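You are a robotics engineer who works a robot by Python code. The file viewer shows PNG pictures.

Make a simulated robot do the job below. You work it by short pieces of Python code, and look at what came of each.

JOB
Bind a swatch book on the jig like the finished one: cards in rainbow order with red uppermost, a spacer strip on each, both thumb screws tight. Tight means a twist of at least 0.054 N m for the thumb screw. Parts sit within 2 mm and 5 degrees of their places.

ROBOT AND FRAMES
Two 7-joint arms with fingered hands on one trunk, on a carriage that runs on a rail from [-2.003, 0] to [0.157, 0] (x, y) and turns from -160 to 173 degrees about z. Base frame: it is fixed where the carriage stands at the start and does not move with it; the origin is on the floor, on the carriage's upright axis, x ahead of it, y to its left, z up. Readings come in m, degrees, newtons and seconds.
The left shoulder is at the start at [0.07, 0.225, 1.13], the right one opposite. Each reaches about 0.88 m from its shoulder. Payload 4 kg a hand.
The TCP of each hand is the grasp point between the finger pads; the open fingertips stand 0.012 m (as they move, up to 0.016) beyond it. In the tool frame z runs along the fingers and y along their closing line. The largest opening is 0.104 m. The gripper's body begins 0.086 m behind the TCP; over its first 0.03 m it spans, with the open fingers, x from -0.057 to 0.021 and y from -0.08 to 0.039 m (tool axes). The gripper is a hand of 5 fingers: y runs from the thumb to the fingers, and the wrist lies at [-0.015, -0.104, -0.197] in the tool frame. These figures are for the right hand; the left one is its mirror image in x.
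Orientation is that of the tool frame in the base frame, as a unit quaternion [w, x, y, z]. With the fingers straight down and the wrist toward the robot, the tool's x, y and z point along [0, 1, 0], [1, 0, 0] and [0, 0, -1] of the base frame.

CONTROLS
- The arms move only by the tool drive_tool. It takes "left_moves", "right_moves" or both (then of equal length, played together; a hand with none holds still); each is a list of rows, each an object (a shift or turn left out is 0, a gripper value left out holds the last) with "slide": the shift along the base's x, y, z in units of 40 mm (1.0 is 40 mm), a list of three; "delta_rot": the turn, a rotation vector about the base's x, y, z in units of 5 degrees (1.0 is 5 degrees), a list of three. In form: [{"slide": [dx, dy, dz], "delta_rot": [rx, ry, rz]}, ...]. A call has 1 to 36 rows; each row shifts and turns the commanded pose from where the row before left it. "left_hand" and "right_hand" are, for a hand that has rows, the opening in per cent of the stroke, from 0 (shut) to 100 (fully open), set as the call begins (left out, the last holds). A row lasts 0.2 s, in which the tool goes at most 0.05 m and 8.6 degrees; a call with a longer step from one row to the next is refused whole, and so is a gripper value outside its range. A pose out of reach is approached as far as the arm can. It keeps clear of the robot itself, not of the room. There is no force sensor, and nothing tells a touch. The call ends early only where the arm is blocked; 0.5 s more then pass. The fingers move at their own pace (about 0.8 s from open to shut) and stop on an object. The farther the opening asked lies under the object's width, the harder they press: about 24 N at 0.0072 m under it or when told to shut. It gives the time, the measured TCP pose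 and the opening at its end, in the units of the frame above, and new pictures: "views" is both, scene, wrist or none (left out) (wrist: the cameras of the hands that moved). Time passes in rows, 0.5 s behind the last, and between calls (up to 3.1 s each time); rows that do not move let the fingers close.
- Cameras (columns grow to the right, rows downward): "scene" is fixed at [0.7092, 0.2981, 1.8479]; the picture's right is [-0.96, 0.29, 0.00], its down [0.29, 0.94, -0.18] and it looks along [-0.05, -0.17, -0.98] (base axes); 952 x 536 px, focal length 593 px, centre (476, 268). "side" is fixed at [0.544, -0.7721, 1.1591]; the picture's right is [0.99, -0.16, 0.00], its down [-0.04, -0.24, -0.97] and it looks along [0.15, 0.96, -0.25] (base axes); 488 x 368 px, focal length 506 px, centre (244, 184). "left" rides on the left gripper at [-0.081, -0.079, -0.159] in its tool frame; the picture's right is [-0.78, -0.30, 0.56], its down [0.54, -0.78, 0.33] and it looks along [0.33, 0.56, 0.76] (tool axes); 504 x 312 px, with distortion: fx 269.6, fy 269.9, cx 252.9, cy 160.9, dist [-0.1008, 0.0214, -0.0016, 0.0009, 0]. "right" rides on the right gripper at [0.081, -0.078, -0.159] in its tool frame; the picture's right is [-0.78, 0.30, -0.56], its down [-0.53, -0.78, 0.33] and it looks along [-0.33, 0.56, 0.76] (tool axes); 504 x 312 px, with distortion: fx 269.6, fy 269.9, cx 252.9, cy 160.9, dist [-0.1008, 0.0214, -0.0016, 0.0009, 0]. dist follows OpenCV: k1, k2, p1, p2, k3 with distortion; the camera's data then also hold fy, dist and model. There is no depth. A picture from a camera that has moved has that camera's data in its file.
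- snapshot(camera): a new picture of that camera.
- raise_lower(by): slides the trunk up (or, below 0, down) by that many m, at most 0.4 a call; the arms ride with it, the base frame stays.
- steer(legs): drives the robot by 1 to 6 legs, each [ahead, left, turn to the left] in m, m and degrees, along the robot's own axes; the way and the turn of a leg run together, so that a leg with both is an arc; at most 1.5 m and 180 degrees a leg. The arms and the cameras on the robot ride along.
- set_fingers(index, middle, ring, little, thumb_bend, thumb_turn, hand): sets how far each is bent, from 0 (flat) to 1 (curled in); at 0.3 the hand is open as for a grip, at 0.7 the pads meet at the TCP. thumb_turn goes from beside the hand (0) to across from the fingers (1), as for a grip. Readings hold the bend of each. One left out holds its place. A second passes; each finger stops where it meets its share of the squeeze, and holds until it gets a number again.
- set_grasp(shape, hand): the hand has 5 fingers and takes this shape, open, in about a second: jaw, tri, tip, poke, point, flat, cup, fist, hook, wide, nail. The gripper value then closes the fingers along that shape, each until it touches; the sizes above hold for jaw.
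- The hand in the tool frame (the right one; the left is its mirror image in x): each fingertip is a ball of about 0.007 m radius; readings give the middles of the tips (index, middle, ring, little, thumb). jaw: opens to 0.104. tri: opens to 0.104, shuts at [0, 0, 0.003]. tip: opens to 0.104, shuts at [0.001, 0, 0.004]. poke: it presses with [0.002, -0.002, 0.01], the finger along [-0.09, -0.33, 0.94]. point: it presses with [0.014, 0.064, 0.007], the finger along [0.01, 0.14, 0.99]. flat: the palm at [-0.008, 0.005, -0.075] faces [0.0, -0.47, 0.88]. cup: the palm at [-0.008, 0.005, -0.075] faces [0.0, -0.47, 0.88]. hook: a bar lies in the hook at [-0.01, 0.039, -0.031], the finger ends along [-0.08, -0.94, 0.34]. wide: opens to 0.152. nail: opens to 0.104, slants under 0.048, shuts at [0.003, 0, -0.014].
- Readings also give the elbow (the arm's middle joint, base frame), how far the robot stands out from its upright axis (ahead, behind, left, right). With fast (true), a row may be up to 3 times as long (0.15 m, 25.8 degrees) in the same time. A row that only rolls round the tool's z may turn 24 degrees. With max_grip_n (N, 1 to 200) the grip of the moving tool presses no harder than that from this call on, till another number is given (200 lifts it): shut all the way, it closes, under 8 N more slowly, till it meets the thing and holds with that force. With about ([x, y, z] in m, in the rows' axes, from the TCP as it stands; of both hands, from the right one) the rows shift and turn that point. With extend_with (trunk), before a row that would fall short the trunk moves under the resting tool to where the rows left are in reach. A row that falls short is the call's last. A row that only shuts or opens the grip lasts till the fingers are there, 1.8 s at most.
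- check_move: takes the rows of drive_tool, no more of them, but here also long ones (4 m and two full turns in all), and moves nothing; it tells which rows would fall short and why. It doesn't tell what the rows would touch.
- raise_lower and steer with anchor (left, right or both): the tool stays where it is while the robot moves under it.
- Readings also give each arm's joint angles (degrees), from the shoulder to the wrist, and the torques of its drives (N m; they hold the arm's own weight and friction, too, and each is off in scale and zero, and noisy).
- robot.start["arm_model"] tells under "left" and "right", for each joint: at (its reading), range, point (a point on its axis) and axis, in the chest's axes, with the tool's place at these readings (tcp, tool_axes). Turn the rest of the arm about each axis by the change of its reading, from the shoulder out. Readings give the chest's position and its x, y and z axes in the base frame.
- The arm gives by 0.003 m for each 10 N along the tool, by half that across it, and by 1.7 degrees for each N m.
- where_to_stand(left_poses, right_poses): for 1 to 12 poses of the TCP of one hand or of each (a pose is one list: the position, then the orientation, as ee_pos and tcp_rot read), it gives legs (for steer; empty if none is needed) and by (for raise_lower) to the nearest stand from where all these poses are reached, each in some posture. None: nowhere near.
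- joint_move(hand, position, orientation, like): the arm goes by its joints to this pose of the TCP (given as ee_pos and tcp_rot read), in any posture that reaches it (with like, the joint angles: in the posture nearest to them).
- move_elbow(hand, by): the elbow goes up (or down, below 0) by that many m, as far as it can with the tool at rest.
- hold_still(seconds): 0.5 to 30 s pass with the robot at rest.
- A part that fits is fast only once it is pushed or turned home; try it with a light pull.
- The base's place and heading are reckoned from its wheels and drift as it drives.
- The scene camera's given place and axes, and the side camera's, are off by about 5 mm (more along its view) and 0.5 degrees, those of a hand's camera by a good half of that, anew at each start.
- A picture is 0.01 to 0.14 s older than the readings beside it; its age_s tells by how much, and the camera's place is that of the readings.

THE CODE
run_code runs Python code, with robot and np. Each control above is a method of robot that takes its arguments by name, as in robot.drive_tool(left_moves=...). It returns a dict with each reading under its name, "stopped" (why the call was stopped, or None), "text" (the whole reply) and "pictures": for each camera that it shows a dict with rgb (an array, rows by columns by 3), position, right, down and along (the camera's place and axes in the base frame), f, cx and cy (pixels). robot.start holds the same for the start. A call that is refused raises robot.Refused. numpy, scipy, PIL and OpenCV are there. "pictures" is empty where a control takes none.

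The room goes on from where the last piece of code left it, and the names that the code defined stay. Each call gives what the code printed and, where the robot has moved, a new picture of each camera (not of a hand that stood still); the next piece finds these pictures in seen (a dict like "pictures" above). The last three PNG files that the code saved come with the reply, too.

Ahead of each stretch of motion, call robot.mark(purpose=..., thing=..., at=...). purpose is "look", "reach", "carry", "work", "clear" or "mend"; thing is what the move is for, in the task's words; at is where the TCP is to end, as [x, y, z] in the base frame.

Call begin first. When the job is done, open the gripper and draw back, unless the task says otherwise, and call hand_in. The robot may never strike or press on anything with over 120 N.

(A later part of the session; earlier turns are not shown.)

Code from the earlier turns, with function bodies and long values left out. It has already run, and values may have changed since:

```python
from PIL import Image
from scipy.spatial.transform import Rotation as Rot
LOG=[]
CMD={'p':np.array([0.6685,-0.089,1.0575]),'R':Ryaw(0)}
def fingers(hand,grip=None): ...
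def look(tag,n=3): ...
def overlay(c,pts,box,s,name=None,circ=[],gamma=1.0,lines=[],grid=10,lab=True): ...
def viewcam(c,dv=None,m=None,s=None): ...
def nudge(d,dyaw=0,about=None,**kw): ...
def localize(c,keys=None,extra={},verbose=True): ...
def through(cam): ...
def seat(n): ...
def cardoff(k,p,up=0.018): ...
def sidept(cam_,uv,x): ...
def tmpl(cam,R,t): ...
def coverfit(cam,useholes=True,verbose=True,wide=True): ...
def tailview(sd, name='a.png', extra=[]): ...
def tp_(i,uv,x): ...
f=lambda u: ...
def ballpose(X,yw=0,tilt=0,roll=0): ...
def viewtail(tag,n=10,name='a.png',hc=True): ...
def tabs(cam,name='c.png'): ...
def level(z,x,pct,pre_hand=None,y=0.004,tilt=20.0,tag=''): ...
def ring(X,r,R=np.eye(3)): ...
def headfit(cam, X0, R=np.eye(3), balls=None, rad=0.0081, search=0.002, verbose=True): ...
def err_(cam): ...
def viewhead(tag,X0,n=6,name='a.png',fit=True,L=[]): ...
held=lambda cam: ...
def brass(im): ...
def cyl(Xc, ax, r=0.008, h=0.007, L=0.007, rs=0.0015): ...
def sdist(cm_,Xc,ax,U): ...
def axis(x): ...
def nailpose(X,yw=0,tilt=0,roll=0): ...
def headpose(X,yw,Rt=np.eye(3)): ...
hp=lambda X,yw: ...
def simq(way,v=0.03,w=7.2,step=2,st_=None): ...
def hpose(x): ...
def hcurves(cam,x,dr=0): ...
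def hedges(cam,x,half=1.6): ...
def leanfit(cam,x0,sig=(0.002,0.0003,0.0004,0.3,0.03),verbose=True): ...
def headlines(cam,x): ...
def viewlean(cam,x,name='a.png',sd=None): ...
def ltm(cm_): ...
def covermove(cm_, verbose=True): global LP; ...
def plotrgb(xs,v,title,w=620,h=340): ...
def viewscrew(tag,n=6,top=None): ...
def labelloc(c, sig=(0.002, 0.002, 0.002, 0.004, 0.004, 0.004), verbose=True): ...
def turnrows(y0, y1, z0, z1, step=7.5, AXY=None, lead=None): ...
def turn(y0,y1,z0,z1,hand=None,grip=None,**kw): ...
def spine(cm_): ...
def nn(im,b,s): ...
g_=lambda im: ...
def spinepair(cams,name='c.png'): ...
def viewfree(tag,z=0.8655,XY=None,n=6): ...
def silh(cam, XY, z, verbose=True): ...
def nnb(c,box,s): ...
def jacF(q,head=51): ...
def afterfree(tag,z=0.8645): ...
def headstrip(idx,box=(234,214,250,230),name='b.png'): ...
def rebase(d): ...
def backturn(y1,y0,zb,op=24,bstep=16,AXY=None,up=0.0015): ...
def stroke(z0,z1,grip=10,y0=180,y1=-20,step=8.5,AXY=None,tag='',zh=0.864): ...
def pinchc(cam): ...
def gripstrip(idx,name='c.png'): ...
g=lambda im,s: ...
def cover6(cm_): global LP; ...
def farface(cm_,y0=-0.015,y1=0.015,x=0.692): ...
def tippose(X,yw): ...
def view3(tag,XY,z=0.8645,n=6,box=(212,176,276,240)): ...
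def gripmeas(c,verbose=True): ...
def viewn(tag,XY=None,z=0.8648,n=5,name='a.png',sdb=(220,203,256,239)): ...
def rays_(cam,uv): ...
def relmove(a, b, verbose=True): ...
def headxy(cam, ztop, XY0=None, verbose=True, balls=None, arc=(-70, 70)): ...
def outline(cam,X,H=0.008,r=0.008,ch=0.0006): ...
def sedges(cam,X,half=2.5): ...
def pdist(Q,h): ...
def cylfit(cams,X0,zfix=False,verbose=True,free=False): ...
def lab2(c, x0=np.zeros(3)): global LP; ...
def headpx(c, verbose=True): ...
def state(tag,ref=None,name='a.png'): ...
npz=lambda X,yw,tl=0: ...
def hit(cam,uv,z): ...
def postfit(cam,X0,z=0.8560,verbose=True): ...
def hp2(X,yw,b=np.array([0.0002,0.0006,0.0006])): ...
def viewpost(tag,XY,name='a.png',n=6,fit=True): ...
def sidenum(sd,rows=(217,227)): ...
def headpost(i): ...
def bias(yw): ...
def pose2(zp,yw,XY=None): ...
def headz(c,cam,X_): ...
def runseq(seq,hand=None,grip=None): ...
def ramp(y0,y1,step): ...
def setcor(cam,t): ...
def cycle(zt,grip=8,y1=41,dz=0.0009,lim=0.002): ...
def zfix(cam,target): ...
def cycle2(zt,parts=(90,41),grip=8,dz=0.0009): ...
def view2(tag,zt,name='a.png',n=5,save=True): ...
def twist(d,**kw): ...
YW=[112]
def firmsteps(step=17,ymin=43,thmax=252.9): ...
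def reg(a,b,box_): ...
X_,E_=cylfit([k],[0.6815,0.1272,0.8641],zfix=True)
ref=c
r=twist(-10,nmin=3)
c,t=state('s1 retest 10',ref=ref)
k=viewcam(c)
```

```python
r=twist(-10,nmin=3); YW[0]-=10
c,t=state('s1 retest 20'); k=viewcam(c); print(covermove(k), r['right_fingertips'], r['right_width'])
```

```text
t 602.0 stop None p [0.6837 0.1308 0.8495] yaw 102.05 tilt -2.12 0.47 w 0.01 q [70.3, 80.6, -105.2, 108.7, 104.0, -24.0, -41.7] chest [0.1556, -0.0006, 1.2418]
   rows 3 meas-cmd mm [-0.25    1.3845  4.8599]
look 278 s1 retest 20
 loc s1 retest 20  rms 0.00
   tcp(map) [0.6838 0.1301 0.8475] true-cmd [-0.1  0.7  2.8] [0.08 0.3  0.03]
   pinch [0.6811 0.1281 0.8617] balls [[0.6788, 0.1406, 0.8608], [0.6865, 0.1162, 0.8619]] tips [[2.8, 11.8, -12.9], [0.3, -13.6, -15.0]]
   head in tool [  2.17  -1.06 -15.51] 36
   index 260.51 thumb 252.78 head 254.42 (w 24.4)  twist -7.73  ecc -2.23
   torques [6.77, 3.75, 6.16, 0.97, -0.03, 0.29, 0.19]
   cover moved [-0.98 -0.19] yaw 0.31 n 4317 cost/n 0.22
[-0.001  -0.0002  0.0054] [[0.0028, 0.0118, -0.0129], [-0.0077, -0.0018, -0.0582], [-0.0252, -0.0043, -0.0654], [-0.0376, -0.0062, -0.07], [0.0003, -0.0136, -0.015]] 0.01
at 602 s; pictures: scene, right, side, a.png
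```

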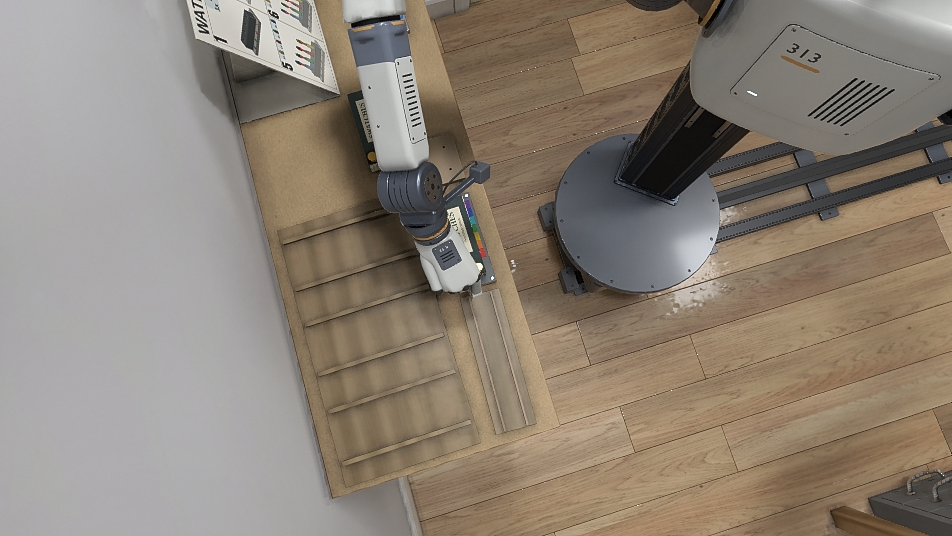

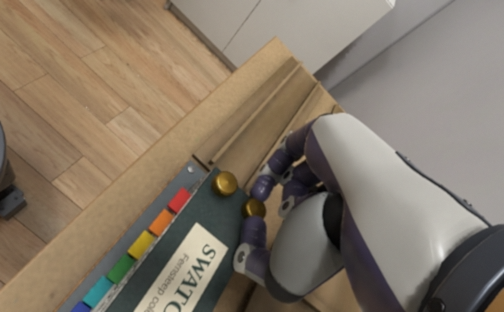

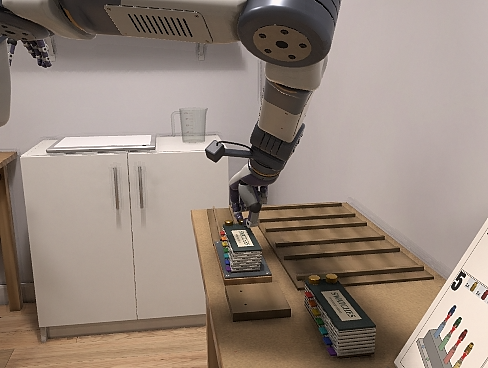

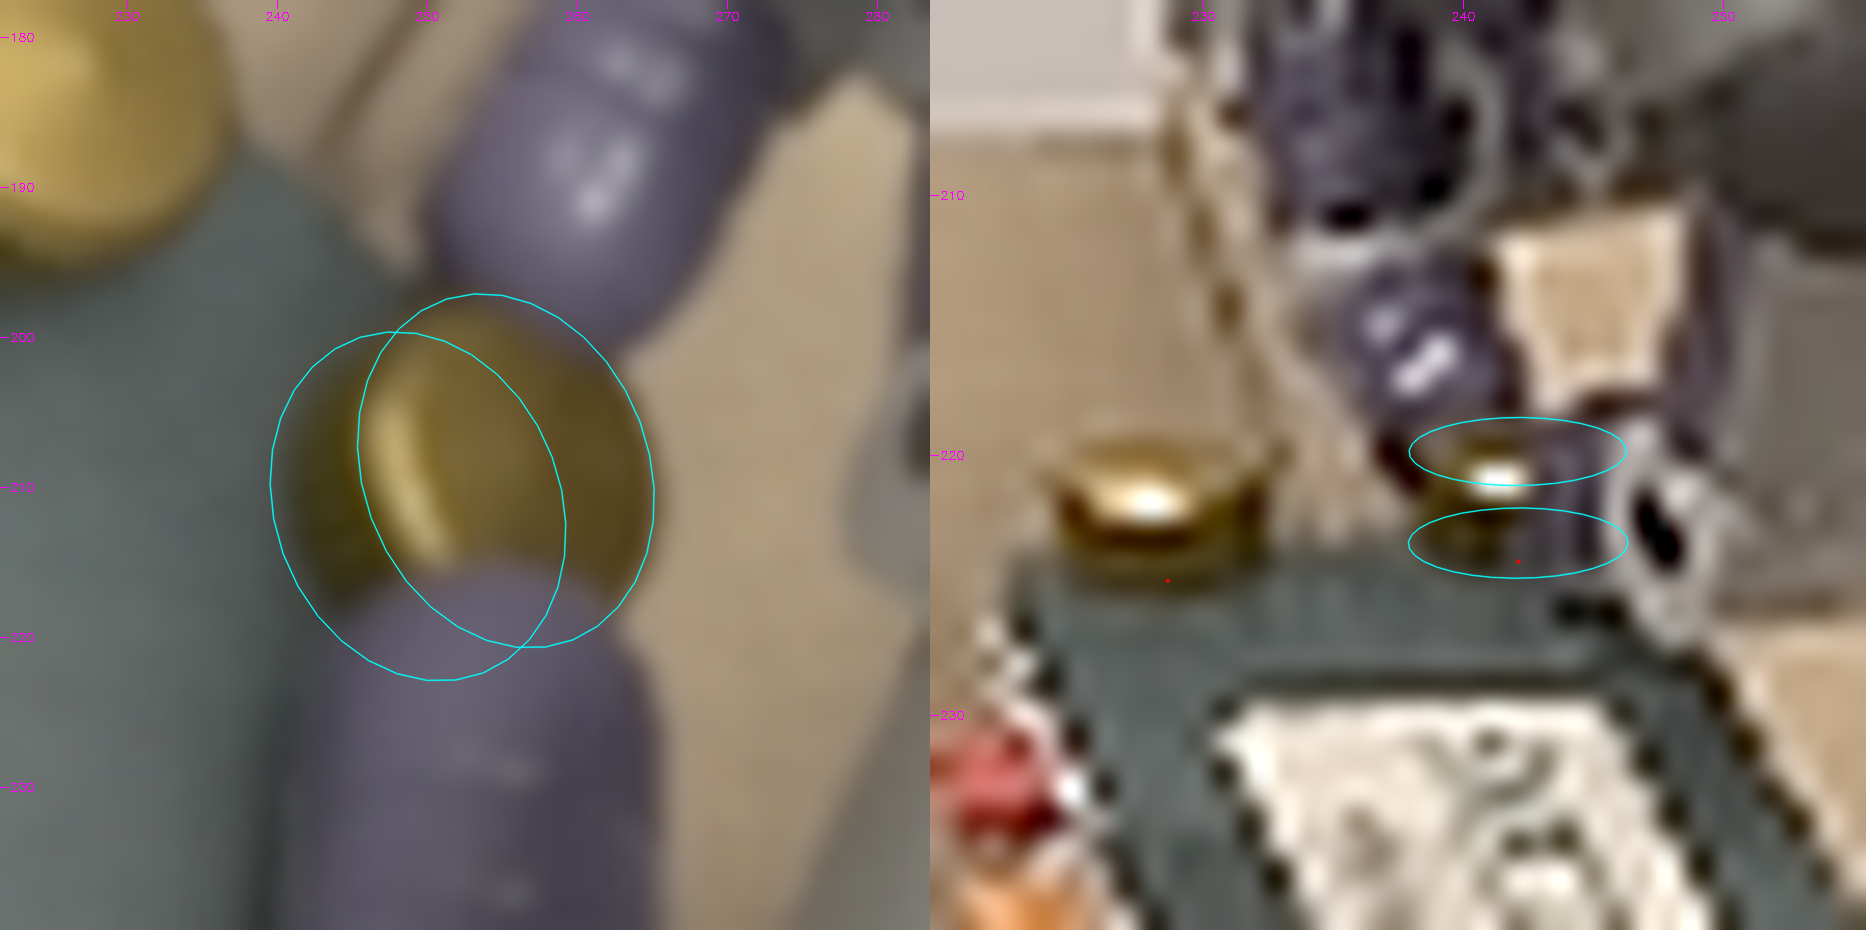

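```python
def lag(l):
    r_=l['r']; R=Rot.from_quat(np.roll(r_['right_tcp_rot'],-1)).as_matrix(); return Rot.from_matrix(R@l['cmd_R'].T).as_rotvec(degrees=True)
print(LOG[278]['r'].keys())
for i in list(range(188,200))+list(range(252,279)):
    l=LOG[i]; tips=np.round(1000*np.array(l['r']['right_fingertips']),1)[[0,4]]
    print(i,l['tag'].ljust(18),np.round(lag(l),2),np.round(1000*(np.array(l['r']['right_ee_pos'])-l['cmd_p']),1),l['r']['right_width'],l['r']['right_joint torques'],tips.tolist())
```

```text
dict_keys(['stopped', 'clock', 'left_ee_pos', 'left_tcp_rot', 'left_width', 'left_shape', 'left_bend', 'left_fingertips', 'left_joint angles', 'left_joint torques', 'left_elbow', 'right_ee_pos', 'right_tcp_rot', 'right_width', 'right_shape', 'right_bend', 'right_fingertips', 'right_joint angles', 'right_joint torques', 'right_elbow', "right joints allow a turn about the tool's z of", 'trunk travel left (down, up)', 'robot x, y, heading', 'stands out', 'chest position', 'chest axes'])
188 pressed 11         [-0.13 -0.03 -0.25] [2.1 0.8 2.7] 0.0111 [7.37, 5.81, 6.04, 0.39, 0.11, 0.1, 0.11] [[4.2, 12.9, -13.7], [3.2, -13.9, -15.1]]
189 12 N               [-0.13 -0.03 -0.25] [2.  0.7 2.7] 0.0107 [7.75, 6.6, 6.65, 0.55, 0.18, 0.09, 0.12] [[2.8, 12.1, -13.1], [3.2, -13.9, -15.1]]
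190 20 N               [-0.13 -0.03 -0.25] [1.8 0.7 2.8] 0.0103 [7.93, 6.82, 7.19, 0.85, 0.15, 0.13, 0.01] [[2.8, 12.1, -13.1], [3.2, -13.9, -15.1]]
191 ref before tightening [-0.13 -0.03 -0.25] [1.8 0.7 2.8] 0.0103 [7.93, 6.82, 7.19, 0.85, 0.15, 0.13, 0.01] [[2.8, 12.1, -13.1], [3.2, -13.9, -15.1]]
192 twist 10           [-0.11  0.28  0.16] [0.9 1.  3.2] 0.0102 [7.66, 7.92, 6.83, -0.61, -0.17, 0.12, 0.14] [[2.9, 10.6, -13.8], [1.3, -14.5, -14.8]]
193 twist 20           [0.23 0.57 0.39] [0.6 1.3 3.1] 0.01 [6.23, 8.7, 6.95, 0.24, -0.1, 0.2, 0.03] [[2.9, 10.6, -13.8], [-0.2, -14.4, -15.4]]
194 twist 29           [0.11 0.54 0.22] [1.4 1.8 2.7] 0.0097 [6.12, 9.18, 6.39, 0.44, -0.04, 0.08, 0.12] [[2.9, 10.6, -13.8], [0.3, -12.5, -16.3]]
195 loaded             [0.11 0.54 0.22] [1.4 1.8 2.7] 0.0097 [6.12, 9.18, 6.39, 0.44, -0.04, 0.08, 0.12] [[2.9, 10.6, -13.8], [0.3, -12.5, -16.3]]
196 eased              [0.22 0.57 0.22] [1.3 0.9 1.9] 0.0096 [6.18, 8.23, 6.88, 0.26, 0.31, -0.03, 0.14] [[2.9, 10.6, -13.8], [2.0, -13.9, -16.4]]
197 eased2             [0.22 0.57 0.22] [1.3 0.9 1.9] 0.0096 [6.18, 8.23, 6.88, 0.26, 0.31, -0.03, 0.14] [[2.9, 10.6, -13.8], [2.0, -13.9, -16.4]]
198 eased rest         [0.22 0.57 0.22] [1.3 0.9 1.9] 0.0096 [6.18, 8.23, 6.88, 0.26, 0.31, -0.03, 0.14] [[2.9, 10.6, -13.8], [2.0, -13.9, -16.4]]
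199 off screw 1        [-0.31  0.28  0.07] [0.2 1.1 1.5] 0.026 [7.85, 8.02, 8.87, 0.71, 0.44, 0.27, 0.05] [[1.8, 19.6, -14.2], [3.8, -21.7, -15.6]]
252 s14 back           [-0.01  0.33 -0.2 ] [ 1.9 -2.8  4.6] 0.0225 [7.67, 1.97, 8.75, -0.41, 0.74, -0.03, 0.08] [[2.6, 17.7, -14.1], [2.9, -18.8, -14.8]]
253 s15 light          [-0.11  0.28 -0.2 ] [ 1.8 -2.6  4.9] 0.0116 [8.56, 2.11, 7.87, 0.53, 0.46, -0.07, 0.03] [[3.0, 12.8, -14.3], [3.3, -14.6, -14.9]]
254 s15 firm           [-0.11  0.28 -0.2 ] [ 0.7 -1.9  6.8] 0.0107 [7.69, 2.05, 7.41, 0.11, 0.21, -0.05, 0.11] [[1.9, 11.8, -13.0], [3.3, -14.6, -14.9]]
255 s15 twist 15       [-0.2   0.39 -0.08] [ 0.4 -0.8  6.3] 0.0107 [6.91, 1.95, 6.71, 0.18, 0.07, 0.35, 0.07] [[1.9, 11.8, -13.0], [0.9, -14.8, -14.7]]
256 s15 twist 28       [-0.05  0.19 -0.32] [-0.2 -0.8  6.3] 0.0108 [6.28, 2.7, 6.17, 0.48, 0.09, 0.35, 0.02] [[2.5, 11.9, -14.0], [0.9, -14.8, -14.7]]
257 s15 firm 95        [0.29 0.15 0.27] [ 0.6 -1.2  6.6] 0.0108 [5.35, 1.86, 6.13, 0.73, -0.14, 0.28, 0.09] [[2.5, 11.9, -14.0], [3.3, -13.6, -15.0]]
258 s15 firm 78        [0.31 0.06 0.18] [ 0.3 -0.7  6.5] 0.0108 [4.67, 2.34, 5.97, 0.61, -0.15, 0.12, 0.07] [[2.5, 11.9, -14.0], [3.3, -13.6, -15.0]]
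259 s15 firm 61        [0.52 0.14 0.16] [ 1.3 -1.   6.7] 0.0108 [4.34, 3.86, 5.85, 1.25, -0.37, -0.14, 0.0] [[2.5, 11.9, -14.0], [3.3, -13.6, -15.0]]
260 s15 firm 44        [0.49 0.01 0.21] [ 0.4 -0.8  6.3] 0.0101 [5.66, 4.19, 5.27, 2.36, -0.17, 0.27, 0.02] [[9.6, 10.8, -13.8], [1.6, -13.8, -15.6]]
261 loaded 44          [0.49 0.01 0.21] [ 0.4 -0.8  6.3] 0.0101 [5.66, 4.19, 5.27, 2.36, -0.17, 0.27, 0.02] [[9.6, 10.8, -13.8], [1.6, -13.8, -15.6]]
262 eased 44           [0.39 0.06 0.21] [-0.8 -1.8  6.1] 0.0106 [5.9, 4.69, 5.09, 2.03, -0.25, -0.07, 0.03] [[3.4, 12.2, -13.2], [4.2, -14.5, -14.3]]
263 eased 44 b         [0.39 0.06 0.21] [-0.8 -1.8  6.1] 0.0106 [5.9, 4.69, 5.09, 2.03, -0.25, -0.07, 0.03] [[3.4, 12.2, -13.2], [4.2, -14.5, -14.3]]
264 s15 back           [-0.26  0.34 -0.04] [ 0.3 -1.4  6. ] 0.0218 [9.51, 3.33, 8.22, 0.39, 0.58, -0.05, -0.02] [[3.2, 18.2, -13.9], [3.4, -18.5, -15.2]]
265 s16 light          [-0.26  0.34 -0.09] [-0.7 -2.6  3.6] 0.0129 [8.55, 2.63, 7.93, 0.6, 0.56, -0.11, 0.1] [[2.9, 12.6, -14.0], [3.1, -15.0, -15.2]]
266 s16 firm           [-0.26  0.34 -0.09] [-1.1 -2.3  6.1] 0.011 [7.52, 3.86, 7.5, -0.28, 0.01, -0.01, 0.09] [[2.4, 11.2, -14.0], [1.2, -14.0, -16.0]]
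267 s16 twist 10       [0.02 0.49 0.25] [-0.4 -1.4  6. ] 0.0113 [6.51, 3.79, 6.26, -0.65, -0.11, 0.06, -0.03] [[2.4, 11.2, -14.0], [1.2, -14.0, -16.0]]
268 s16 twist 20       [0.24 0.48 0.02] [-0.2 -1.5  6.5] 0.0111 [6.55, 4.02, 6.72, 0.77, 0.05, 0.27, 0.14] [[2.4, 11.2, -14.0], [2.1, -14.4, -15.2]]
269 s16 firm 104       [0.17 0.23 0.25] [-0.5 -1.4  6.6] 0.0106 [6.34, 3.04, 6.78, 1.09, -0.06, 0.36, 0.2] [[2.4, 11.2, -14.0], [2.1, -14.4, -15.2]]
270 s16 firm 88        [ 0.41  0.37 -0.06] [-0.2 -0.7  6.8] 0.0105 [5.41, 5.18, 5.42, 0.48, -0.28, -0.02, 0.07] [[4.6, 12.3, -13.8], [1.4, -13.1, -15.2]]
271 s16 firm 81        [-0.01  0.5  -0.05] [ 0.9 -2.3  4. ] 0.0001 [6.59, 3.31, 7.88, 2.15, -0.03, 0.81, 0.12] [[5.5, 2.5, -15.8], [4.8, -4.1, -19.7]]
272 let down 3         [ 0.1   0.38 -0.05] [ 0.6 -2.1  5.3] 0.0245 [6.48, 4.43, 8.16, 1.1, -0.16, 0.58, 0.03] [[3.3, 20.3, -12.8], [1.8, -20.4, -14.9]]
273 after settle       [ 0.1   0.38 -0.05] [ 0.6 -2.1  5.3] 0.0245 [6.48, 4.43, 8.16, 1.1, -0.16, 0.58, 0.03] [[3.3, 20.3, -12.8], [1.8, -20.4, -14.9]]
274 s1 retest open     [-0.08  0.36  0.16] [ 0.5 -0.4  1.4] 0.0221 [8.07, 3.65, 8.38, 0.48, 0.35, 0.26, 0.06] [[1.8, 18.7, -12.9], [2.2, -19.1, -15.2]]
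275 s1 retest light    [-0.08  0.36  0.05] [ 0.9 -1.4  2.3] 0.0134 [7.45, 3.58, 8.48, 0.47, 0.56, 0.15, 0.11] [[3.2, 12.0, -13.6], [2.9, -14.7, -15.7]]
276 s1 retest firm     [0.21 0.2  0.05] [0.7 0.4 3.9] 0.0104 [6.71, 4.4, 6.77, 0.54, 0.23, 0.01, -0.04] [[4.4, 12.0, -13.5], [3.1, -13.8, -16.0]]
277 s1 retest 10       [0.13 0.45 0.04] [0.3 0.4 4. ] 0.0103 [6.01, 4.02, 7.07, 0.62, 0.11, 0.31, -0.02] [[4.4, 12.0, -13.5], [1.1, -14.5, -16.2]]
278 s1 retest 20       [0.02 0.48 0.07] [-0.3  1.4  4.9] 0.01 [6.77, 3.75, 6.16, 0.97, -0.03, 0.29, 0.19] [[2.8, 11.8, -12.9], [0.3, -13.6, -15.0]]
at 602 s; pictures: none, as the robot has not moved
```

```python
pc_=CMD['p']+CMD['R']@np.array([0.0031,0.003,-0.0143])
r=nudge([0,0,0],dyaw=-6,about=(pc_[0],pc_[1]),nmin=2); YW[0]-=6
c,t=state('s1 retest 26'); k=viewcam(c); print(covermove(k), r['right_fingertips'], r['right_width'])
```

```text
t 602.9 stop None p [0.6842 0.1288 0.848 ] yaw 95.96 tilt -2.43 0.33 w 0.01 q [70.8, 81.6, -106.5, 111.2, 91.8, -20.5, -25.7] chest [0.1563, 0.0003, 1.2417]
   rows 2 meas-cmd mm [ 0.4576 -0.2541  3.3599]
look 279 s1 retest 26
 loc s1 retest 26  rms 0.00
   tcp(map) [0.6843 0.1288 0.8468] true-cmd [ 0.5 -0.2  2.2] [ 0.25  0.2  -0.03]
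   pinch [0.6814 0.127  0.8611] balls [[0.678, 0.1401, 0.8604], [0.6852, 0.1142, 0.8612]] tips [[5.1, 12.4, -13.1], [0.6, -14.0, -15.0]]
   head in tool [  3.97  -1.05 -15.5 ] 37
   index 258.31 thumb 251.95 head 252.59 (w 25.0)  twist -6.36  ecc -2.54
   torques [6.11, 3.03, 6.0, 1.16, 0.02, 0.15, 0.16]
   cover moved [-1.92 -1.17] yaw 0.68 n 3860 cost/n 0.28
[-0.0019 -0.0012  0.0118] [[0.0051, 0.0124, -0.0131], [-0.0077, -0.0018, -0.0582], [-0.0252, -0.0043, -0.0654], [-0.0376, -0.0062, -0.07], [0.0006, -0.014, -0.015]] 0.01
at 603 s; pictures: scene, right, side, a.png
```

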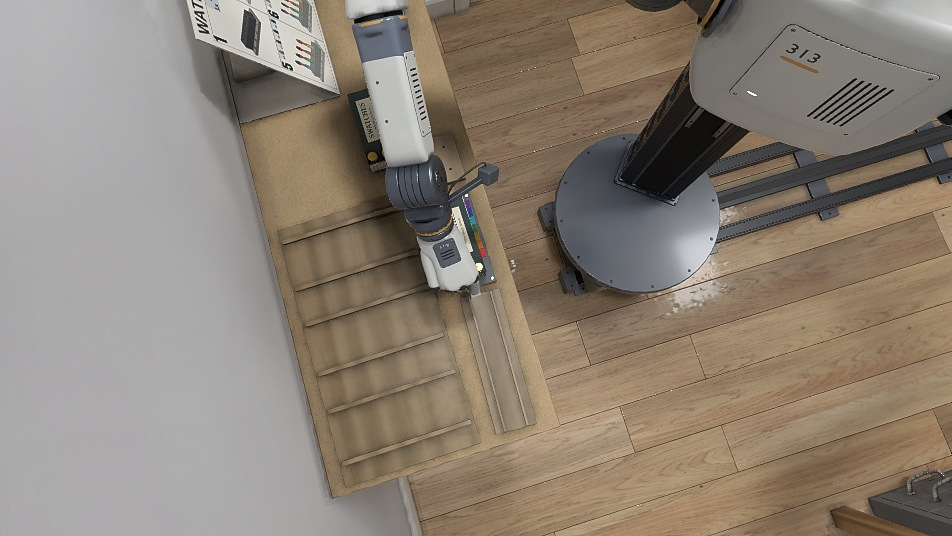

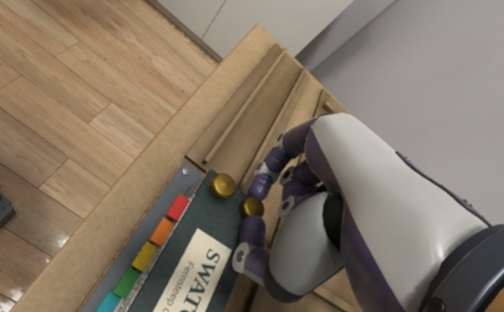

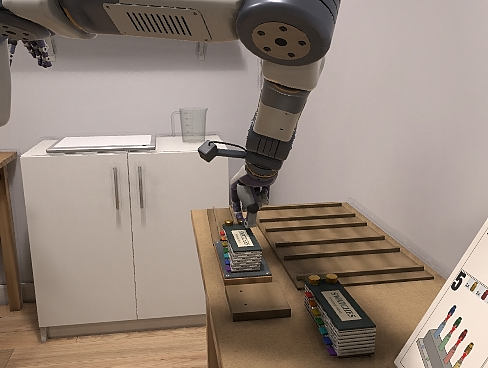

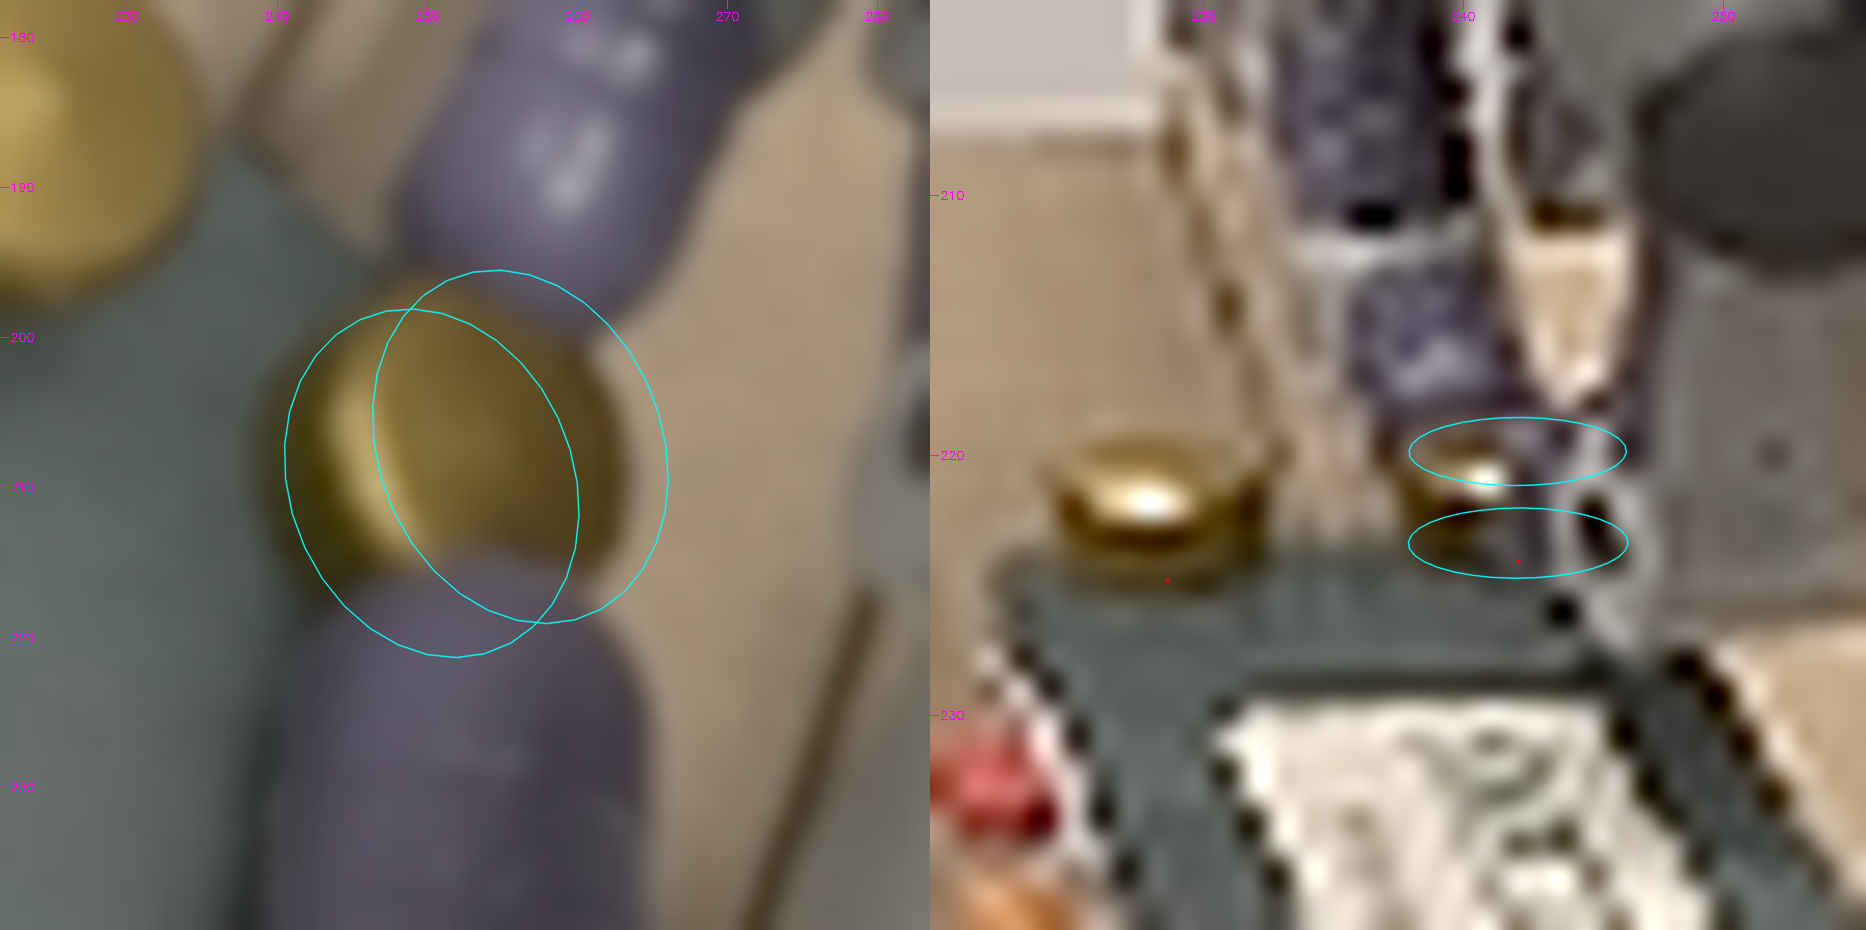

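```python
A_=look('loaded 96',n=12); localize(A_)
fingers(0,1)
B_=look('eased 96',n=12); localize(B_); gripmeas(A_); gripmeas(B_); relmove(A_,B_)
print(lag(A_),lag(B_),B_['r']['right_joint torques'])
```

```text
look 280 loaded 96
 loc loaded 96  rms 0.00
   tcp(map) [0.6843 0.1288 0.8468] true-cmd [ 0.5 -0.2  2.2] [ 0.25  0.2  -0.03]
t 603.5 stop None p [0.6842 0.1288 0.8478] yaw 95.84 tilt -2.43 0.34 w 0.0103 q [70.7, 81.6, -106.6, 111.1, 91.7, -20.4, -25.6] chest [0.1559, 0.0002, 1.2417]
   tips [[0.0032, 0.0123, -0.0135], [-0.0083, -0.002, -0.059], [-0.0252, -0.0043, -0.0654], [-0.0376, -0.0062, -0.07], [0.0024, -0.0141, -0.0154]] [0.74, 1.0, 1.0, 1.0, 0.5, 1.0]
look 281 eased 96
 loc eased 96  rms 0.00
   tcp(map) [0.6843 0.1288 0.8466] true-cmd [ 0.5 -0.3  2. ] [ 0.25  0.19 -0.09]
   index 258.31 thumb 251.93 head 252.60 (w 25.1)  twist -6.38  ecc -2.52
   index 260.97 thumb 249.35 head 250.89 (w 26.2)  twist -11.62  ecc -4.27
   hand moved mm [ 0.07  0.   -0.32] deg [ 0.001 -0.024 -0.068] +- 0.006 n 231 e 0.100
[ 0.3912  0.3754 -0.0289] [ 0.3911  0.3775 -0.1434] [5.93, 2.57, 6.32, 0.45, 0.19, 0.26, 0.1]
at 604 s; pictures: scene, side
```

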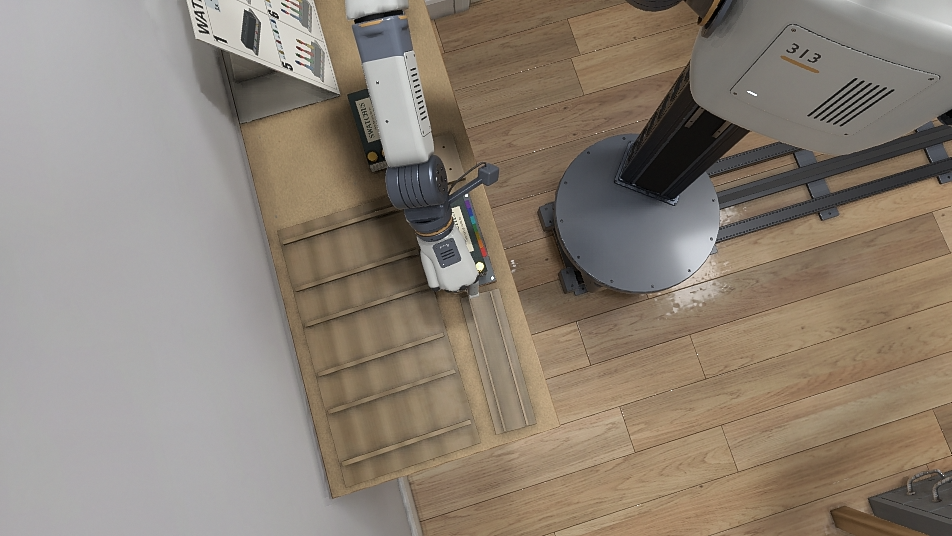

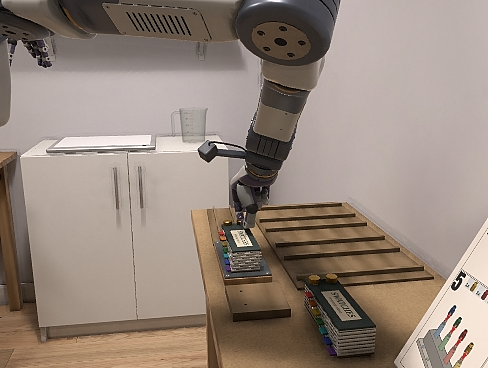

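```python
for a_,b_ in [(188,189),(189,190),(190,191),(194,195),(195,196),(196,197),(197,198),(253,254),(260,261),(261,262),(262,263),(265,266),(275,276),(279,280),(280,281)]:
    print(a_,LOG[a_]['tag'],'->',b_,LOG[b_]['tag'],LOG[a_]['r']['clock'],LOG[b_]['r']['clock'],end=''); relmove(LOG[a_],LOG[b_])
for i in range(4):
    s_=robot.snapshot(camera='side'); print(s_.get('right_joint torques'),s_.get('clock'),s_.get('right_fingertips'))
for i in range(186,200): print(i,LOG[i]['tag'].ljust(22),end=''); gripmeas(LOG[i])
for i in range(233,265): print(i,LOG[i]['tag'].ljust(22),LOG[i]['r']['right_width'],end=''); gripmeas(LOG[i])
```

```text
188 pressed 11 -> 189 12 N 423.7 424.9   hand moved mm [-0.01  0.17 -0.39] deg [-0.015 -0.004  0.034] +- 0.002 n 248 e 0.091
189 12 N -> 190 20 N 424.9 425.6   hand moved mm [-0.1  -0.21  0.09] deg [0.01  0.008 0.008] +- 0.003 n 253 e 0.092
190 20 N -> 191 ref before tightening 425.6 425.6   hand moved mm [ 0.   -0.   -0.02] deg [0. 0. 0.] +- 0.000 n 237 e 0.015
194 twist 29 -> 195 loaded 428.2 428.2   hand moved mm [ 0.   -0.01  0.02] deg [-0.001  0.001  0.   ] +- 0.000 n 246 e 0.015
195 loaded -> 196 eased 428.2 428.8   hand moved mm [ 0.97 -0.43 -0.8 ] deg [-0.099 -0.112 -0.353] +- 0.005 n 234 e 0.119
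196 eased -> 197 eased2 428.8 428.8   hand moved mm [-0.46 -0.24 -0.  ] deg [-0.016 -0.025 -0.045] +- 0.003 n 195 e 0.089
197 eased2 -> 198 eased rest 428.8 428.8   hand moved mm [-0.    0.01  0.01] deg [-0.001 -0.    -0.   ] +- 0.000 n 220 e 0.012
253 s15 light -> 254 s15 firm 569.5 571.0   hand moved mm [-0.05  0.85 -0.36] deg [ 0.012 -0.013 -0.024] +- 0.003 n 242 e 0.081
260 s15 firm 44 -> 261 loaded 44 577.9 577.9   hand moved mm [ 0.02 -0.   -0.01] deg [ 0.001 -0.002  0.003] +- 0.001 n 496 e 0.022
261 loaded 44 -> 262 eased 44 577.9 578.6   hand moved mm [-0.61  0.03  0.17] deg [-0.009  0.072  0.083] +- 0.006 n 494 e 0.133
262 eased 44 -> 263 eased 44 b 578.6 578.6   hand moved mm [ 0.01 -0.01 -0.01] deg [-0.    -0.     0.003] +- 0.000 n 496 e 0.019
265 s16 light -> 266 s16 firm 583.8 585.3   hand moved mm [-0.74  0.33 -0.06] deg [ 0.08   0.015 -0.014] +- 0.006 n 217 e 0.116
275 s1 retest light -> 276 s1 retest firm 598.3 599.9   hand moved mm [0.43 0.56 0.31] deg [ 0.102 -0.012 -0.02 ] +- 0.005 n 223 e 0.117
279 s1 retest 26 -> 280 loaded 96 602.9 602.9   hand moved mm [-0.01 -0.    0.  ] deg [ 0.    -0.002 -0.001] +- 0.001 n 228 e 0.018
280 loaded 96 -> 281 eased 96 602.9 603.5   hand moved mm [ 0.07  0.   -0.32] deg [ 0.001 -0.024 -0.068] +- 0.006 n 231 e 0.100
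None None None
None None None
None None None
None None None
186 at 150 b                 index 261.84 thumb 248.07 head 251.67 (w 23.4)  twist -13.77  ecc -3.28
187 light 11                 index 259.46 thumb 249.93 head 251.72 (w 23.6)  twist -9.53  ecc -2.98
188 pressed 11               index 259.68 thumb 250.00 head 252.43 (w 23.9)  twist -9.68  ecc -2.41
189 12 N                     index 260.34 thumb 249.88 head 252.59 (w 23.9)  twist -10.46  ecc -2.52
190 20 N                     index 260.14 thumb 249.58 head 252.52 (w 24.0)  twist -10.56  ecc -2.34
191 ref before tightening    index 260.14 thumb 249.61 head 252.49 (w 24.0)  twist -10.53  ecc -2.38
192 twist 10                 index 259.96 thumb 251.21 head 253.06 (w 23.8)  twist -8.75  ecc -2.53
193 twist 20                 index 260.22 thumb 252.93 head 253.36 (w 23.8)  twist -7.29  ecc -3.22
194 twist 29                 index 260.63 thumb 253.28 head 252.68 (w 24.7)  twist -7.35  ecc -4.27
195 loaded                   index 260.63 thumb 253.26 head 252.74 (w 24.7)  twist -7.37  ecc -4.20
196 eased                    index 260.93 thumb 249.53 head 253.10 (w 24.9)  twist -11.40  ecc -2.13
197 eased2                   index 260.46 thumb 249.70 head 254.26 (w 24.7)  twist -10.76  ecc -0.83
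198 eased rest               index 260.47 thumb 249.67 head 254.25 (w 24.7)  twist -10.80  ecc -0.82
199 off screw 1              index 263.46 thumb 245.47 head 243.29 (w 20.4)  twist -18.00  ecc -11.18
233 s9 end                 0.0113   index 260.60 thumb 251.27 head 254.40 (w 26.3)  twist -9.33  ecc -1.53
234 s9 back                0.0217   index 262.70 thumb 248.89 head 254.71 (w 24.3)  twist -13.81  ecc -1.08
235 s10 at 90              0.0119   index 261.10 thumb 251.78 head 254.65 (w 26.9)  twist -9.33  ecc -1.78
236 s10 at 41              0.0118   index 260.88 thumb 252.43 head 253.72 (w 26.5)  twist -8.46  ecc -2.94
237 s10 back               0.0221   index 262.44 thumb 248.94 head 253.93 (w 24.5)  twist -13.50  ecc -1.76
238 s11 at 90              0.0113   index 260.74 thumb 251.63 head 254.41 (w 26.3)  twist -9.11  ecc -1.77
239 s11 at 41              0.0112   index 260.09 thumb 251.41 head 253.72 (w 26.0)  twist -8.68  ecc -2.03
240 s11 back               0.0231   index 263.23 thumb 248.00 head 252.95 (w 24.4)  twist -15.24  ecc -2.66
241 s12 at 107             0.0114   index 260.58 thumb 250.16 head 252.99 (w 24.7)  twist -10.42  ecc -2.39
242 s12 at 74              0.0114   index 260.44 thumb 250.87 head 253.76 (w 26.9)  twist -9.58  ecc -1.90
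243 s12 at 41              0.0114   index 260.29 thumb 251.35 head 252.59 (w 25.5)  twist -8.94  ecc -3.23
244 s12 back               0.0219   index 262.69 thumb 247.83 head 251.69 (w 24.1)  twist -14.86  ecc -3.57
245 s13 at 107             0.0107   index 260.52 thumb 250.52 head 254.08 (w 24.5)  twist -10.00  ecc -1.44
246 s13 at 74              0.0107   index 260.43 thumb 250.39 head 254.43 (w 26.9)  twist -10.04  ecc -0.98
247 s13 at 41              0.0108   index 260.11 thumb 250.88 head 253.60 (w 25.9)  twist -9.23  ecc -1.90
248 s13 back               0.0231   index 263.19 thumb 248.61 head 251.95 (w 24.2)  twist -14.57  ecc -3.94
249 s14 at 107             0.0117   index 260.59 thumb 251.40 head 252.96 (w 24.7)  twist -9.19  ecc -3.04
250 s14 at 74              0.0116   index 260.46 thumb 252.12 head 253.06 (w 26.0)  twist -8.33  ecc -3.23
251 s14 at 41              0.0116   index 260.23 thumb 251.25 head 251.95 (w 25.8)  twist -8.99  ecc -3.79
252 s14 back               0.0225   index 263.01 thumb 248.42 head 254.06 (w 24.0)  twist -14.59  ecc -1.65
253 s15 light              0.0116   index 260.93 thumb 249.83 head 253.38 (w 24.0)  twist -11.09  ecc -2.00
254 s15 firm               0.0107   index 260.52 thumb 250.27 head 253.81 (w 23.9)  twist -10.25  ecc -1.59
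255 s15 twist 15           0.0107   index 260.32 thumb 251.95 head 254.45 (w 23.7)  twist -8.37  ecc -1.68
256 s15 twist 28           0.0108   index 260.32 thumb 251.32 head 254.09 (w 24.6)  twist -9.00  ecc -1.73
257 s15 firm 95            0.0108   index 260.45 thumb 250.60 head 253.72 (w 25.7)  twist -9.85  ecc -1.80
258 s15 firm 78            0.0108   index 260.30 thumb 250.94 head 254.13 (w 26.5)  twist -9.36  ecc -1.49
259 s15 firm 61            0.0108   index 260.48 thumb 250.26 head 253.94 (w 26.6)  twist -10.22  ecc -1.43
260 s15 firm 44            0.0101   index 253.53 thumb 251.33 head 250.95 (w 26.6)  twist -2.20  ecc -1.48
261 loaded 44              0.0101   index 253.48 thumb 251.35 head 250.87 (w 26.5)  twist -2.13  ecc -1.54
262 eased 44               0.0106   index 260.54 thumb 249.57 head 252.97 (w 25.6)  twist -10.97  ecc -2.09
263 eased 44 b             0.0106   index 260.50 thumb 249.66 head 252.97 (w 25.6)  twist -10.84  ecc -2.11
264 s15 back               0.0218   index 262.35 thumb 247.54 head 251.93 (w 23.3)  twist -14.81  ecc -3.02
at 604 s; pictures: none, as the robot has not moved
```

```python
for i in range(150,200):
    l=LOG[i]; r_=l['r']; tips=np.round(1000*np.array(r_['right_fingertips']),1)
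    print(i,l['tag'].ljust(20),r_['right_shape'],r_['right_width'],r_['right_bend'],tips[[0,1,4]].tolist())
ims=[overlay(viewcam(LOG[i]),{},(222,170,290,240),7,None,gamma=0.6) for i in (275,276,279,281)]
Image.fromarray(np.hstack(ims)[:,:1900]).save('a.png')
print(robot.start['text'][:3000])
```

```text
150 scr1 yaw 90          nail 0.0105 [0.74, 1.0, 1.0, 1.0, 0.5, 1.0] [[2.4, 12.0, -12.4], [-9.0, -3.4, -56.5], [2.9, -15.5, -15.5]]
151 scr1 yaw -20         nail 0.0108 [0.74, 1.0, 1.0, 1.0, 0.5, 1.0] [[3.9, 11.8, -14.1], [-9.0, -3.4, -56.5], [2.9, -15.5, -15.5]]
152 scr1 pull            nail 0.0102 [0.74, 1.0, 1.0, 1.0, 0.5, 1.0] [[4.0, 12.1, -12.7], [-9.0, -3.4, -56.5], [2.9, -15.5, -15.5]]
153 scr1 pull 2          nail 0.0099 [0.74, 1.0, 1.0, 1.0, 0.5, 1.0] [[3.8, 11.9, -13.0], [-9.0, -3.4, -56.5], [2.9, -15.5, -15.5]]
154 resume               nail 0.0099 [0.74, 1.0, 1.0, 1.0, 0.5, 1.0] [[3.8, 11.9, -13.0], [-9.0, -3.4, -56.5], [2.9, -15.5, -15.5]]
155 unloaded             nail 0.0101 [0.74, 1.0, 1.0, 1.0, 0.5, 1.0] [[3.7, 12.6, -13.3], [-9.0, -3.4, -56.5], [3.8, -13.4, -14.7]]
156 free 180             nail 0.026 [0.71, 0.93, 0.95, 0.96, 0.5, 1.0] [[2.0, 20.0, -12.6], [-8.9, -4.3, -47.4], [3.1, -20.4, -15.1]]
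157 free 180             nail 0.026 [0.71, 0.93, 0.95, 0.96, 0.5, 1.0] [[2.0, 20.0, -12.6], [-8.9, -4.3, -47.4], [3.1, -20.4, -15.1]]
158 regrip 2             nail 0.0102 [0.74, 0.97, 0.98, 1.0, 0.5, 1.0] [[3.2, 12.1, -13.1], [-9.4, -3.8, -52.4], [2.5, -15.2, -14.8]]
159 stroke 2 end         nail 0.0102 [0.74, 1.0, 1.0, 1.0, 0.5, 1.0] [[3.2, 12.1, -13.1], [-9.5, -2.4, -59.3], [3.0, -14.3, -15.5]]
160 free 180 b           nail 0.0258 [0.71, 0.93, 0.95, 0.96, 0.5, 1.0] [[1.5, 20.4, -13.6], [-8.9, -3.6, -47.1], [1.7, -21.2, -14.7]]
161 stroke end 3         nail 0.0105 [0.74, 1.0, 1.0, 1.0, 0.5, 1.0] [[3.4, 12.3, -12.7], [-9.2, -3.0, -59.1], [2.5, -13.3, -15.0]]
162 free 180 c           nail 0.0255 [0.71, 0.93, 0.95, 0.96, 0.5, 1.0] [[1.9, 20.0, -12.8], [-8.0, -3.9, -47.2], [2.6, -21.1, -14.7]]
163 grip 4               nail 0.0101 [0.74, 0.97, 0.99, 1.0, 0.5, 1.0] [[3.4, 11.6, -12.8], [-7.4, -4.1, -54.3], [2.9, -13.8, -14.5]]
164 push 4               nail 0.0101 [0.74, 1.0, 1.0, 1.0, 0.5, 1.0] [[2.9, 11.9, -12.7], [-7.4, -2.4, -57.8], [2.9, -13.8, -14.5]]
165 stroke 4 end         nail 0.0101 [0.74, 1.0, 1.0, 1.0, 0.5, 1.0] [[3.6, 11.7, -13.0], [-7.7, -2.1, -58.7], [2.9, -13.8, -14.5]]
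166 free 180 d           nail 0.0252 [0.71, 0.93, 0.95, 0.96, 0.5, 1.0] [[1.5, 19.5, -12.7], [-8.0, -4.3, -47.6], [1.8, -20.0, -15.3]]
167 stroke end 5         nail 0.0102 [0.74, 1.0, 1.0, 1.0, 0.5, 1.0] [[3.2, 11.8, -13.0], [-8.1, -1.3, -58.2], [2.6, -14.0, -15.5]]
168 free 180 e           nail 0.0256 [0.71, 0.93, 0.95, 0.97, 0.5, 1.0] [[3.5, 19.4, -14.1], [-9.2, -4.3, -46.8], [1.8, -20.3, -15.0]]
169 stroke end 6         nail 0.0108 [0.74, 1.0, 1.0, 1.0, 0.5, 1.0] [[3.3, 11.9, -14.4], [-8.2, -1.4, -58.8], [2.0, -14.1, -16.7]]
170 free 180 f           nail 0.0253 [0.71, 0.93, 0.95, 0.96, 0.5, 1.0] [[2.2, 20.1, -12.7], [-8.6, -3.3, -46.8], [1.9, -21.6, -15.4]]
171 stroke end 7         nail 0.0105 [0.74, 1.0, 1.0, 1.0, 0.5, 1.0] [[3.7, 12.1, -15.2], [-9.5, -2.1, -59.4], [3.1, -14.5, -14.9]]
172 free 180 g           nail 0.0246 [0.71, 0.93, 0.95, 0.96, 0.5, 1.0] [[2.7, 20.7, -13.8], [-8.5, -4.7, -47.5], [1.9, -19.9, -14.5]]
173 stroke end 8         nail 0.0 [0.77, 1.0, 1.0, 1.0, 1.0, 1.0] [[7.4, 1.1, -15.1], [-9.0, -2.9, -59.0], [2.3, -6.3, -16.6]]
174 free 180 h           nail 0.0256 [0.71, 0.93, 0.95, 0.96, 0.5, 1.0] [[1.4, 21.0, -13.9], [-7.8, -4.0, -46.2], [1.4, -20.8, -15.4]]
175 tri above            tri 0.0244 [0.6, 0.6, 0.95, 0.96, 0.61, 1.0] [[7.6, 19.2, 4.4], [-8.6, 20.1, 4.3], [0.6, -21.1, 3.0]]
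176 tri at               tri 0.0244 [0.6, 0.6, 0.95, 0.96, 0.61, 1.0] [[7.7, 20.1, 3.9], [-8.6, 20.1, 4.3], [-0.3, -20.7, 2.9]]
177 tri grip             tri 0.0075 [0.7, 0.68, 0.98, 0.99, 0.74, 1.0] [[8.2, 8.1, 3.3], [-8.5, 11.5, 3.2], [0.4, -4.7, 0.6]]
178 nail above           nail 0.025 [0.72, 0.94, 0.95, 0.96, 0.5, 1.0] [[2.7, 17.7, -13.1], [-9.4, -4.0, -47.3], [2.1, -20.2, -16.0]]
179 at 9                 nail 0.0254 [0.71, 0.93, 0.95, 0.96, 0.5, 1.0] [[2.2, 19.8, -13.8], [-8.4, -4.4, -46.6], [2.1, -19.9, -15.2]]
180 grip 9               nail 0.0112 [0.74, 0.97, 0.98, 1.0, 0.5, 1.0] [[2.6, 12.2, -13.5], [-9.6, -4.0, -53.9], [2.8, -14.6, -15.4]]
181 9 at 80              nail 0.0076 [0.75, 1.0, 1.0, 1.0, 0.5, 1.0] [[3.6, 8.7, -14.8], [-8.8, -2.4, -58.3], [2.6, -12.1, -15.7]]
182 let down             nail 0.0279 [0.71, 0.97, 0.99, 1.0, 0.5, 1.0] [[2.2, 20.2, -14.4], [-9.1, -3.9, -52.8], [2.1, -22.9, -14.6]]
183 at 150               nail 0.0251 [0.71, 0.93, 0.95, 0.96, 0.5, 1.0] [[2.2, 20.2, -14.4], [-8.5, -4.3, -47.3], [2.0, -21.3, -14.5]]
184 grip 10              nail 0.0054 [0.78, 0.97, 0.98, 1.0, 0.5, 1.0] [[8.5, 2.2, -18.3], [-8.7, -4.6, -53.0], [2.7, -7.6, -18.5]]
185 let down 2           nail 0.0315 [0.69, 0.93, 0.97, 0.98, 0.5, 1.0] [[2.2, 24.0, -13.6], [-9.1, -3.9, -48.1], [1.8, -21.7, -14.9]]
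186 at 150 b             nail 0.0211 [0.73, 0.94, 0.96, 0.97, 0.5, 1.0] [[3.0, 15.3, -14.7], [-9.3, -4.1, -48.8], [2.8, -15.7, -16.5]]
187 light 11             nail 0.0111 [0.74, 0.97, 0.98, 0.99, 0.5, 1.0] [[4.0, 11.7, -12.7], [-8.6, -4.7, -53.1], [1.5, -13.4, -15.4]]
188 pressed 11           nail 0.0111 [0.74, 1.0, 1.0, 1.0, 0.5, 1.0] [[4.2, 12.9, -13.7], [-9.2, -3.0, -55.8], [3.2, -13.9, -15.1]]
189 12 N                 nail 0.0107 [0.74, 1.0, 1.0, 1.0, 0.5, 1.0] [[2.8, 12.1, -13.1], [-9.2, -3.0, -55.8], [3.2, -13.9, -15.1]]
190 20 N                 nail 0.0103 [0.74, 1.0, 1.0, 1.0, 0.5, 1.0] [[2.8, 12.1, -13.1], [-8.5, -2.0, -59.5], [3.2, -13.9, -15.1]]
191 ref before tightening nail 0.0103 [0.74, 1.0, 1.0, 1.0, 0.5, 1.0] [[2.8, 12.1, -13.1], [-8.5, -2.0, -59.5], [3.2, -13.9, -15.1]]
192 twist 10             nail 0.0102 [0.74, 1.0, 1.0, 1.0, 0.5, 1.0] [[2.9, 10.6, -13.8], [-8.5, -2.0, -59.5], [1.3, -14.5, -14.8]]
193 twist 20             nail 0.01 [0.74, 1.0, 1.0, 1.0, 0.5, 1.0] [[2.9, 10.6, -13.8], [-8.5, -2.0, -59.5], [-0.2, -14.4, -15.4]]
194 twist 29             nail 0.0097 [0.74, 1.0, 1.0, 1.0, 0.5, 1.0] [[2.9, 10.6, -13.8], [-8.5, -2.0, -59.5], [0.3, -12.5, -16.3]]
195 loaded               nail 0.0097 [0.74, 1.0, 1.0, 1.0, 0.5, 1.0] [[2.9, 10.6, -13.8], [-8.5, -2.0, -59.5], [0.3, -12.5, -16.3]]
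196 eased                nail 0.0096 [0.74, 1.0, 1.0, 1.0, 0.5, 1.0] [[2.9, 10.6, -13.8], [-8.5, -2.0, -59.5], [2.0, -13.9, -16.4]]
197 eased2               nail 0.0096 [0.74, 1.0, 1.0, 1.0, 0.5, 1.0] [[2.9, 10.6, -13.8], [-8.5, -2.0, -59.5], [2.0, -13.9, -16.4]]
198 eased rest           nail 0.0096 [0.74, 1.0, 1.0, 1.0, 0.5, 1.0] [[2.9, 10.6, -13.8], [-8.5, -2.0, -59.5], [2.0, -13.9, -16.4]]
199 off screw 1          nail 0.026 [0.71, 0.93, 0.95, 0.97, 0.5, 1.0] [[1.8, 19.6, -14.2], [-8.1, -3.7, -47.4], [3.8, -21.7, -15.6]]
clock: 0.0
left_ee_pos: [0.5159, 0.3539, 1.0483]
left_tcp_rot: [0.0, 0.706, 0.708, -0.001]
left_width: 0.1037
left_shape: jaw
left_bend: [0.3, 0.3, 0.3, 0.3, 0.3, 0.97]
left_fingertips: [[-0.0052, 0.0581, 0.0027], [0.0109, 0.058, 0.0039], [0.0278, 0.0601, -0.0002], [0.0431, 0.0568, -0.0193], [-0.0005, -0.0591, 0.002]]
left_joint angles: [49.6, 56.2, -13.4, 115.2, 60.2, -104.7, 29.2]
left_joint torques: [10.94, 5.69, 6.24, 1.12, -0.31, 0.6, -0.04]
left_elbow: [0.2299, 0.5067, 1.0179]
right_ee_pos: [0.5132, -0.0887, 1.0574]
right_tcp_rot: [0.001, 0.707, 0.707, 0.0]
right_width: 0.1034
right_shape: jaw
right_bend: [0.3, 0.3, 0.3, 0.3, 0.3, 0.97]
right_fingertips: [[0.0061, 0.0583, 0.0027], [-0.0113, 0.0597, 0.0041], [-0.0276, 0.0594, 0.0008], [-0.0426, 0.057, -0.0189], [-0.0005, -0.0586, 0.0016]]
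right_joint angles: [77.1, 27.1, -51.1, 116.7, 52.7, -115.2, 65.5]
right_joint torques: [13.83, -0.99, 7.32, -0.7, -0.72, 0.31, 0.11]
right_elbow: [0.3745, -0.3633, 1.0732]
trunk travel left (down, up): [-0.625, 0.315]
robot x, y, heading: [0.002, -0.0003, -0.1]
stands out: [0.591, 2.223, 0.585, 0.442]
chest position: [-0.0002, -0.0006, 1.1298]
chest axes: [[1.0, 0.0, 0.0], [0.0, 1.0, 0.0], [0.0, 0.0, 1.0]]
at 604 s; pictures: a.png
```

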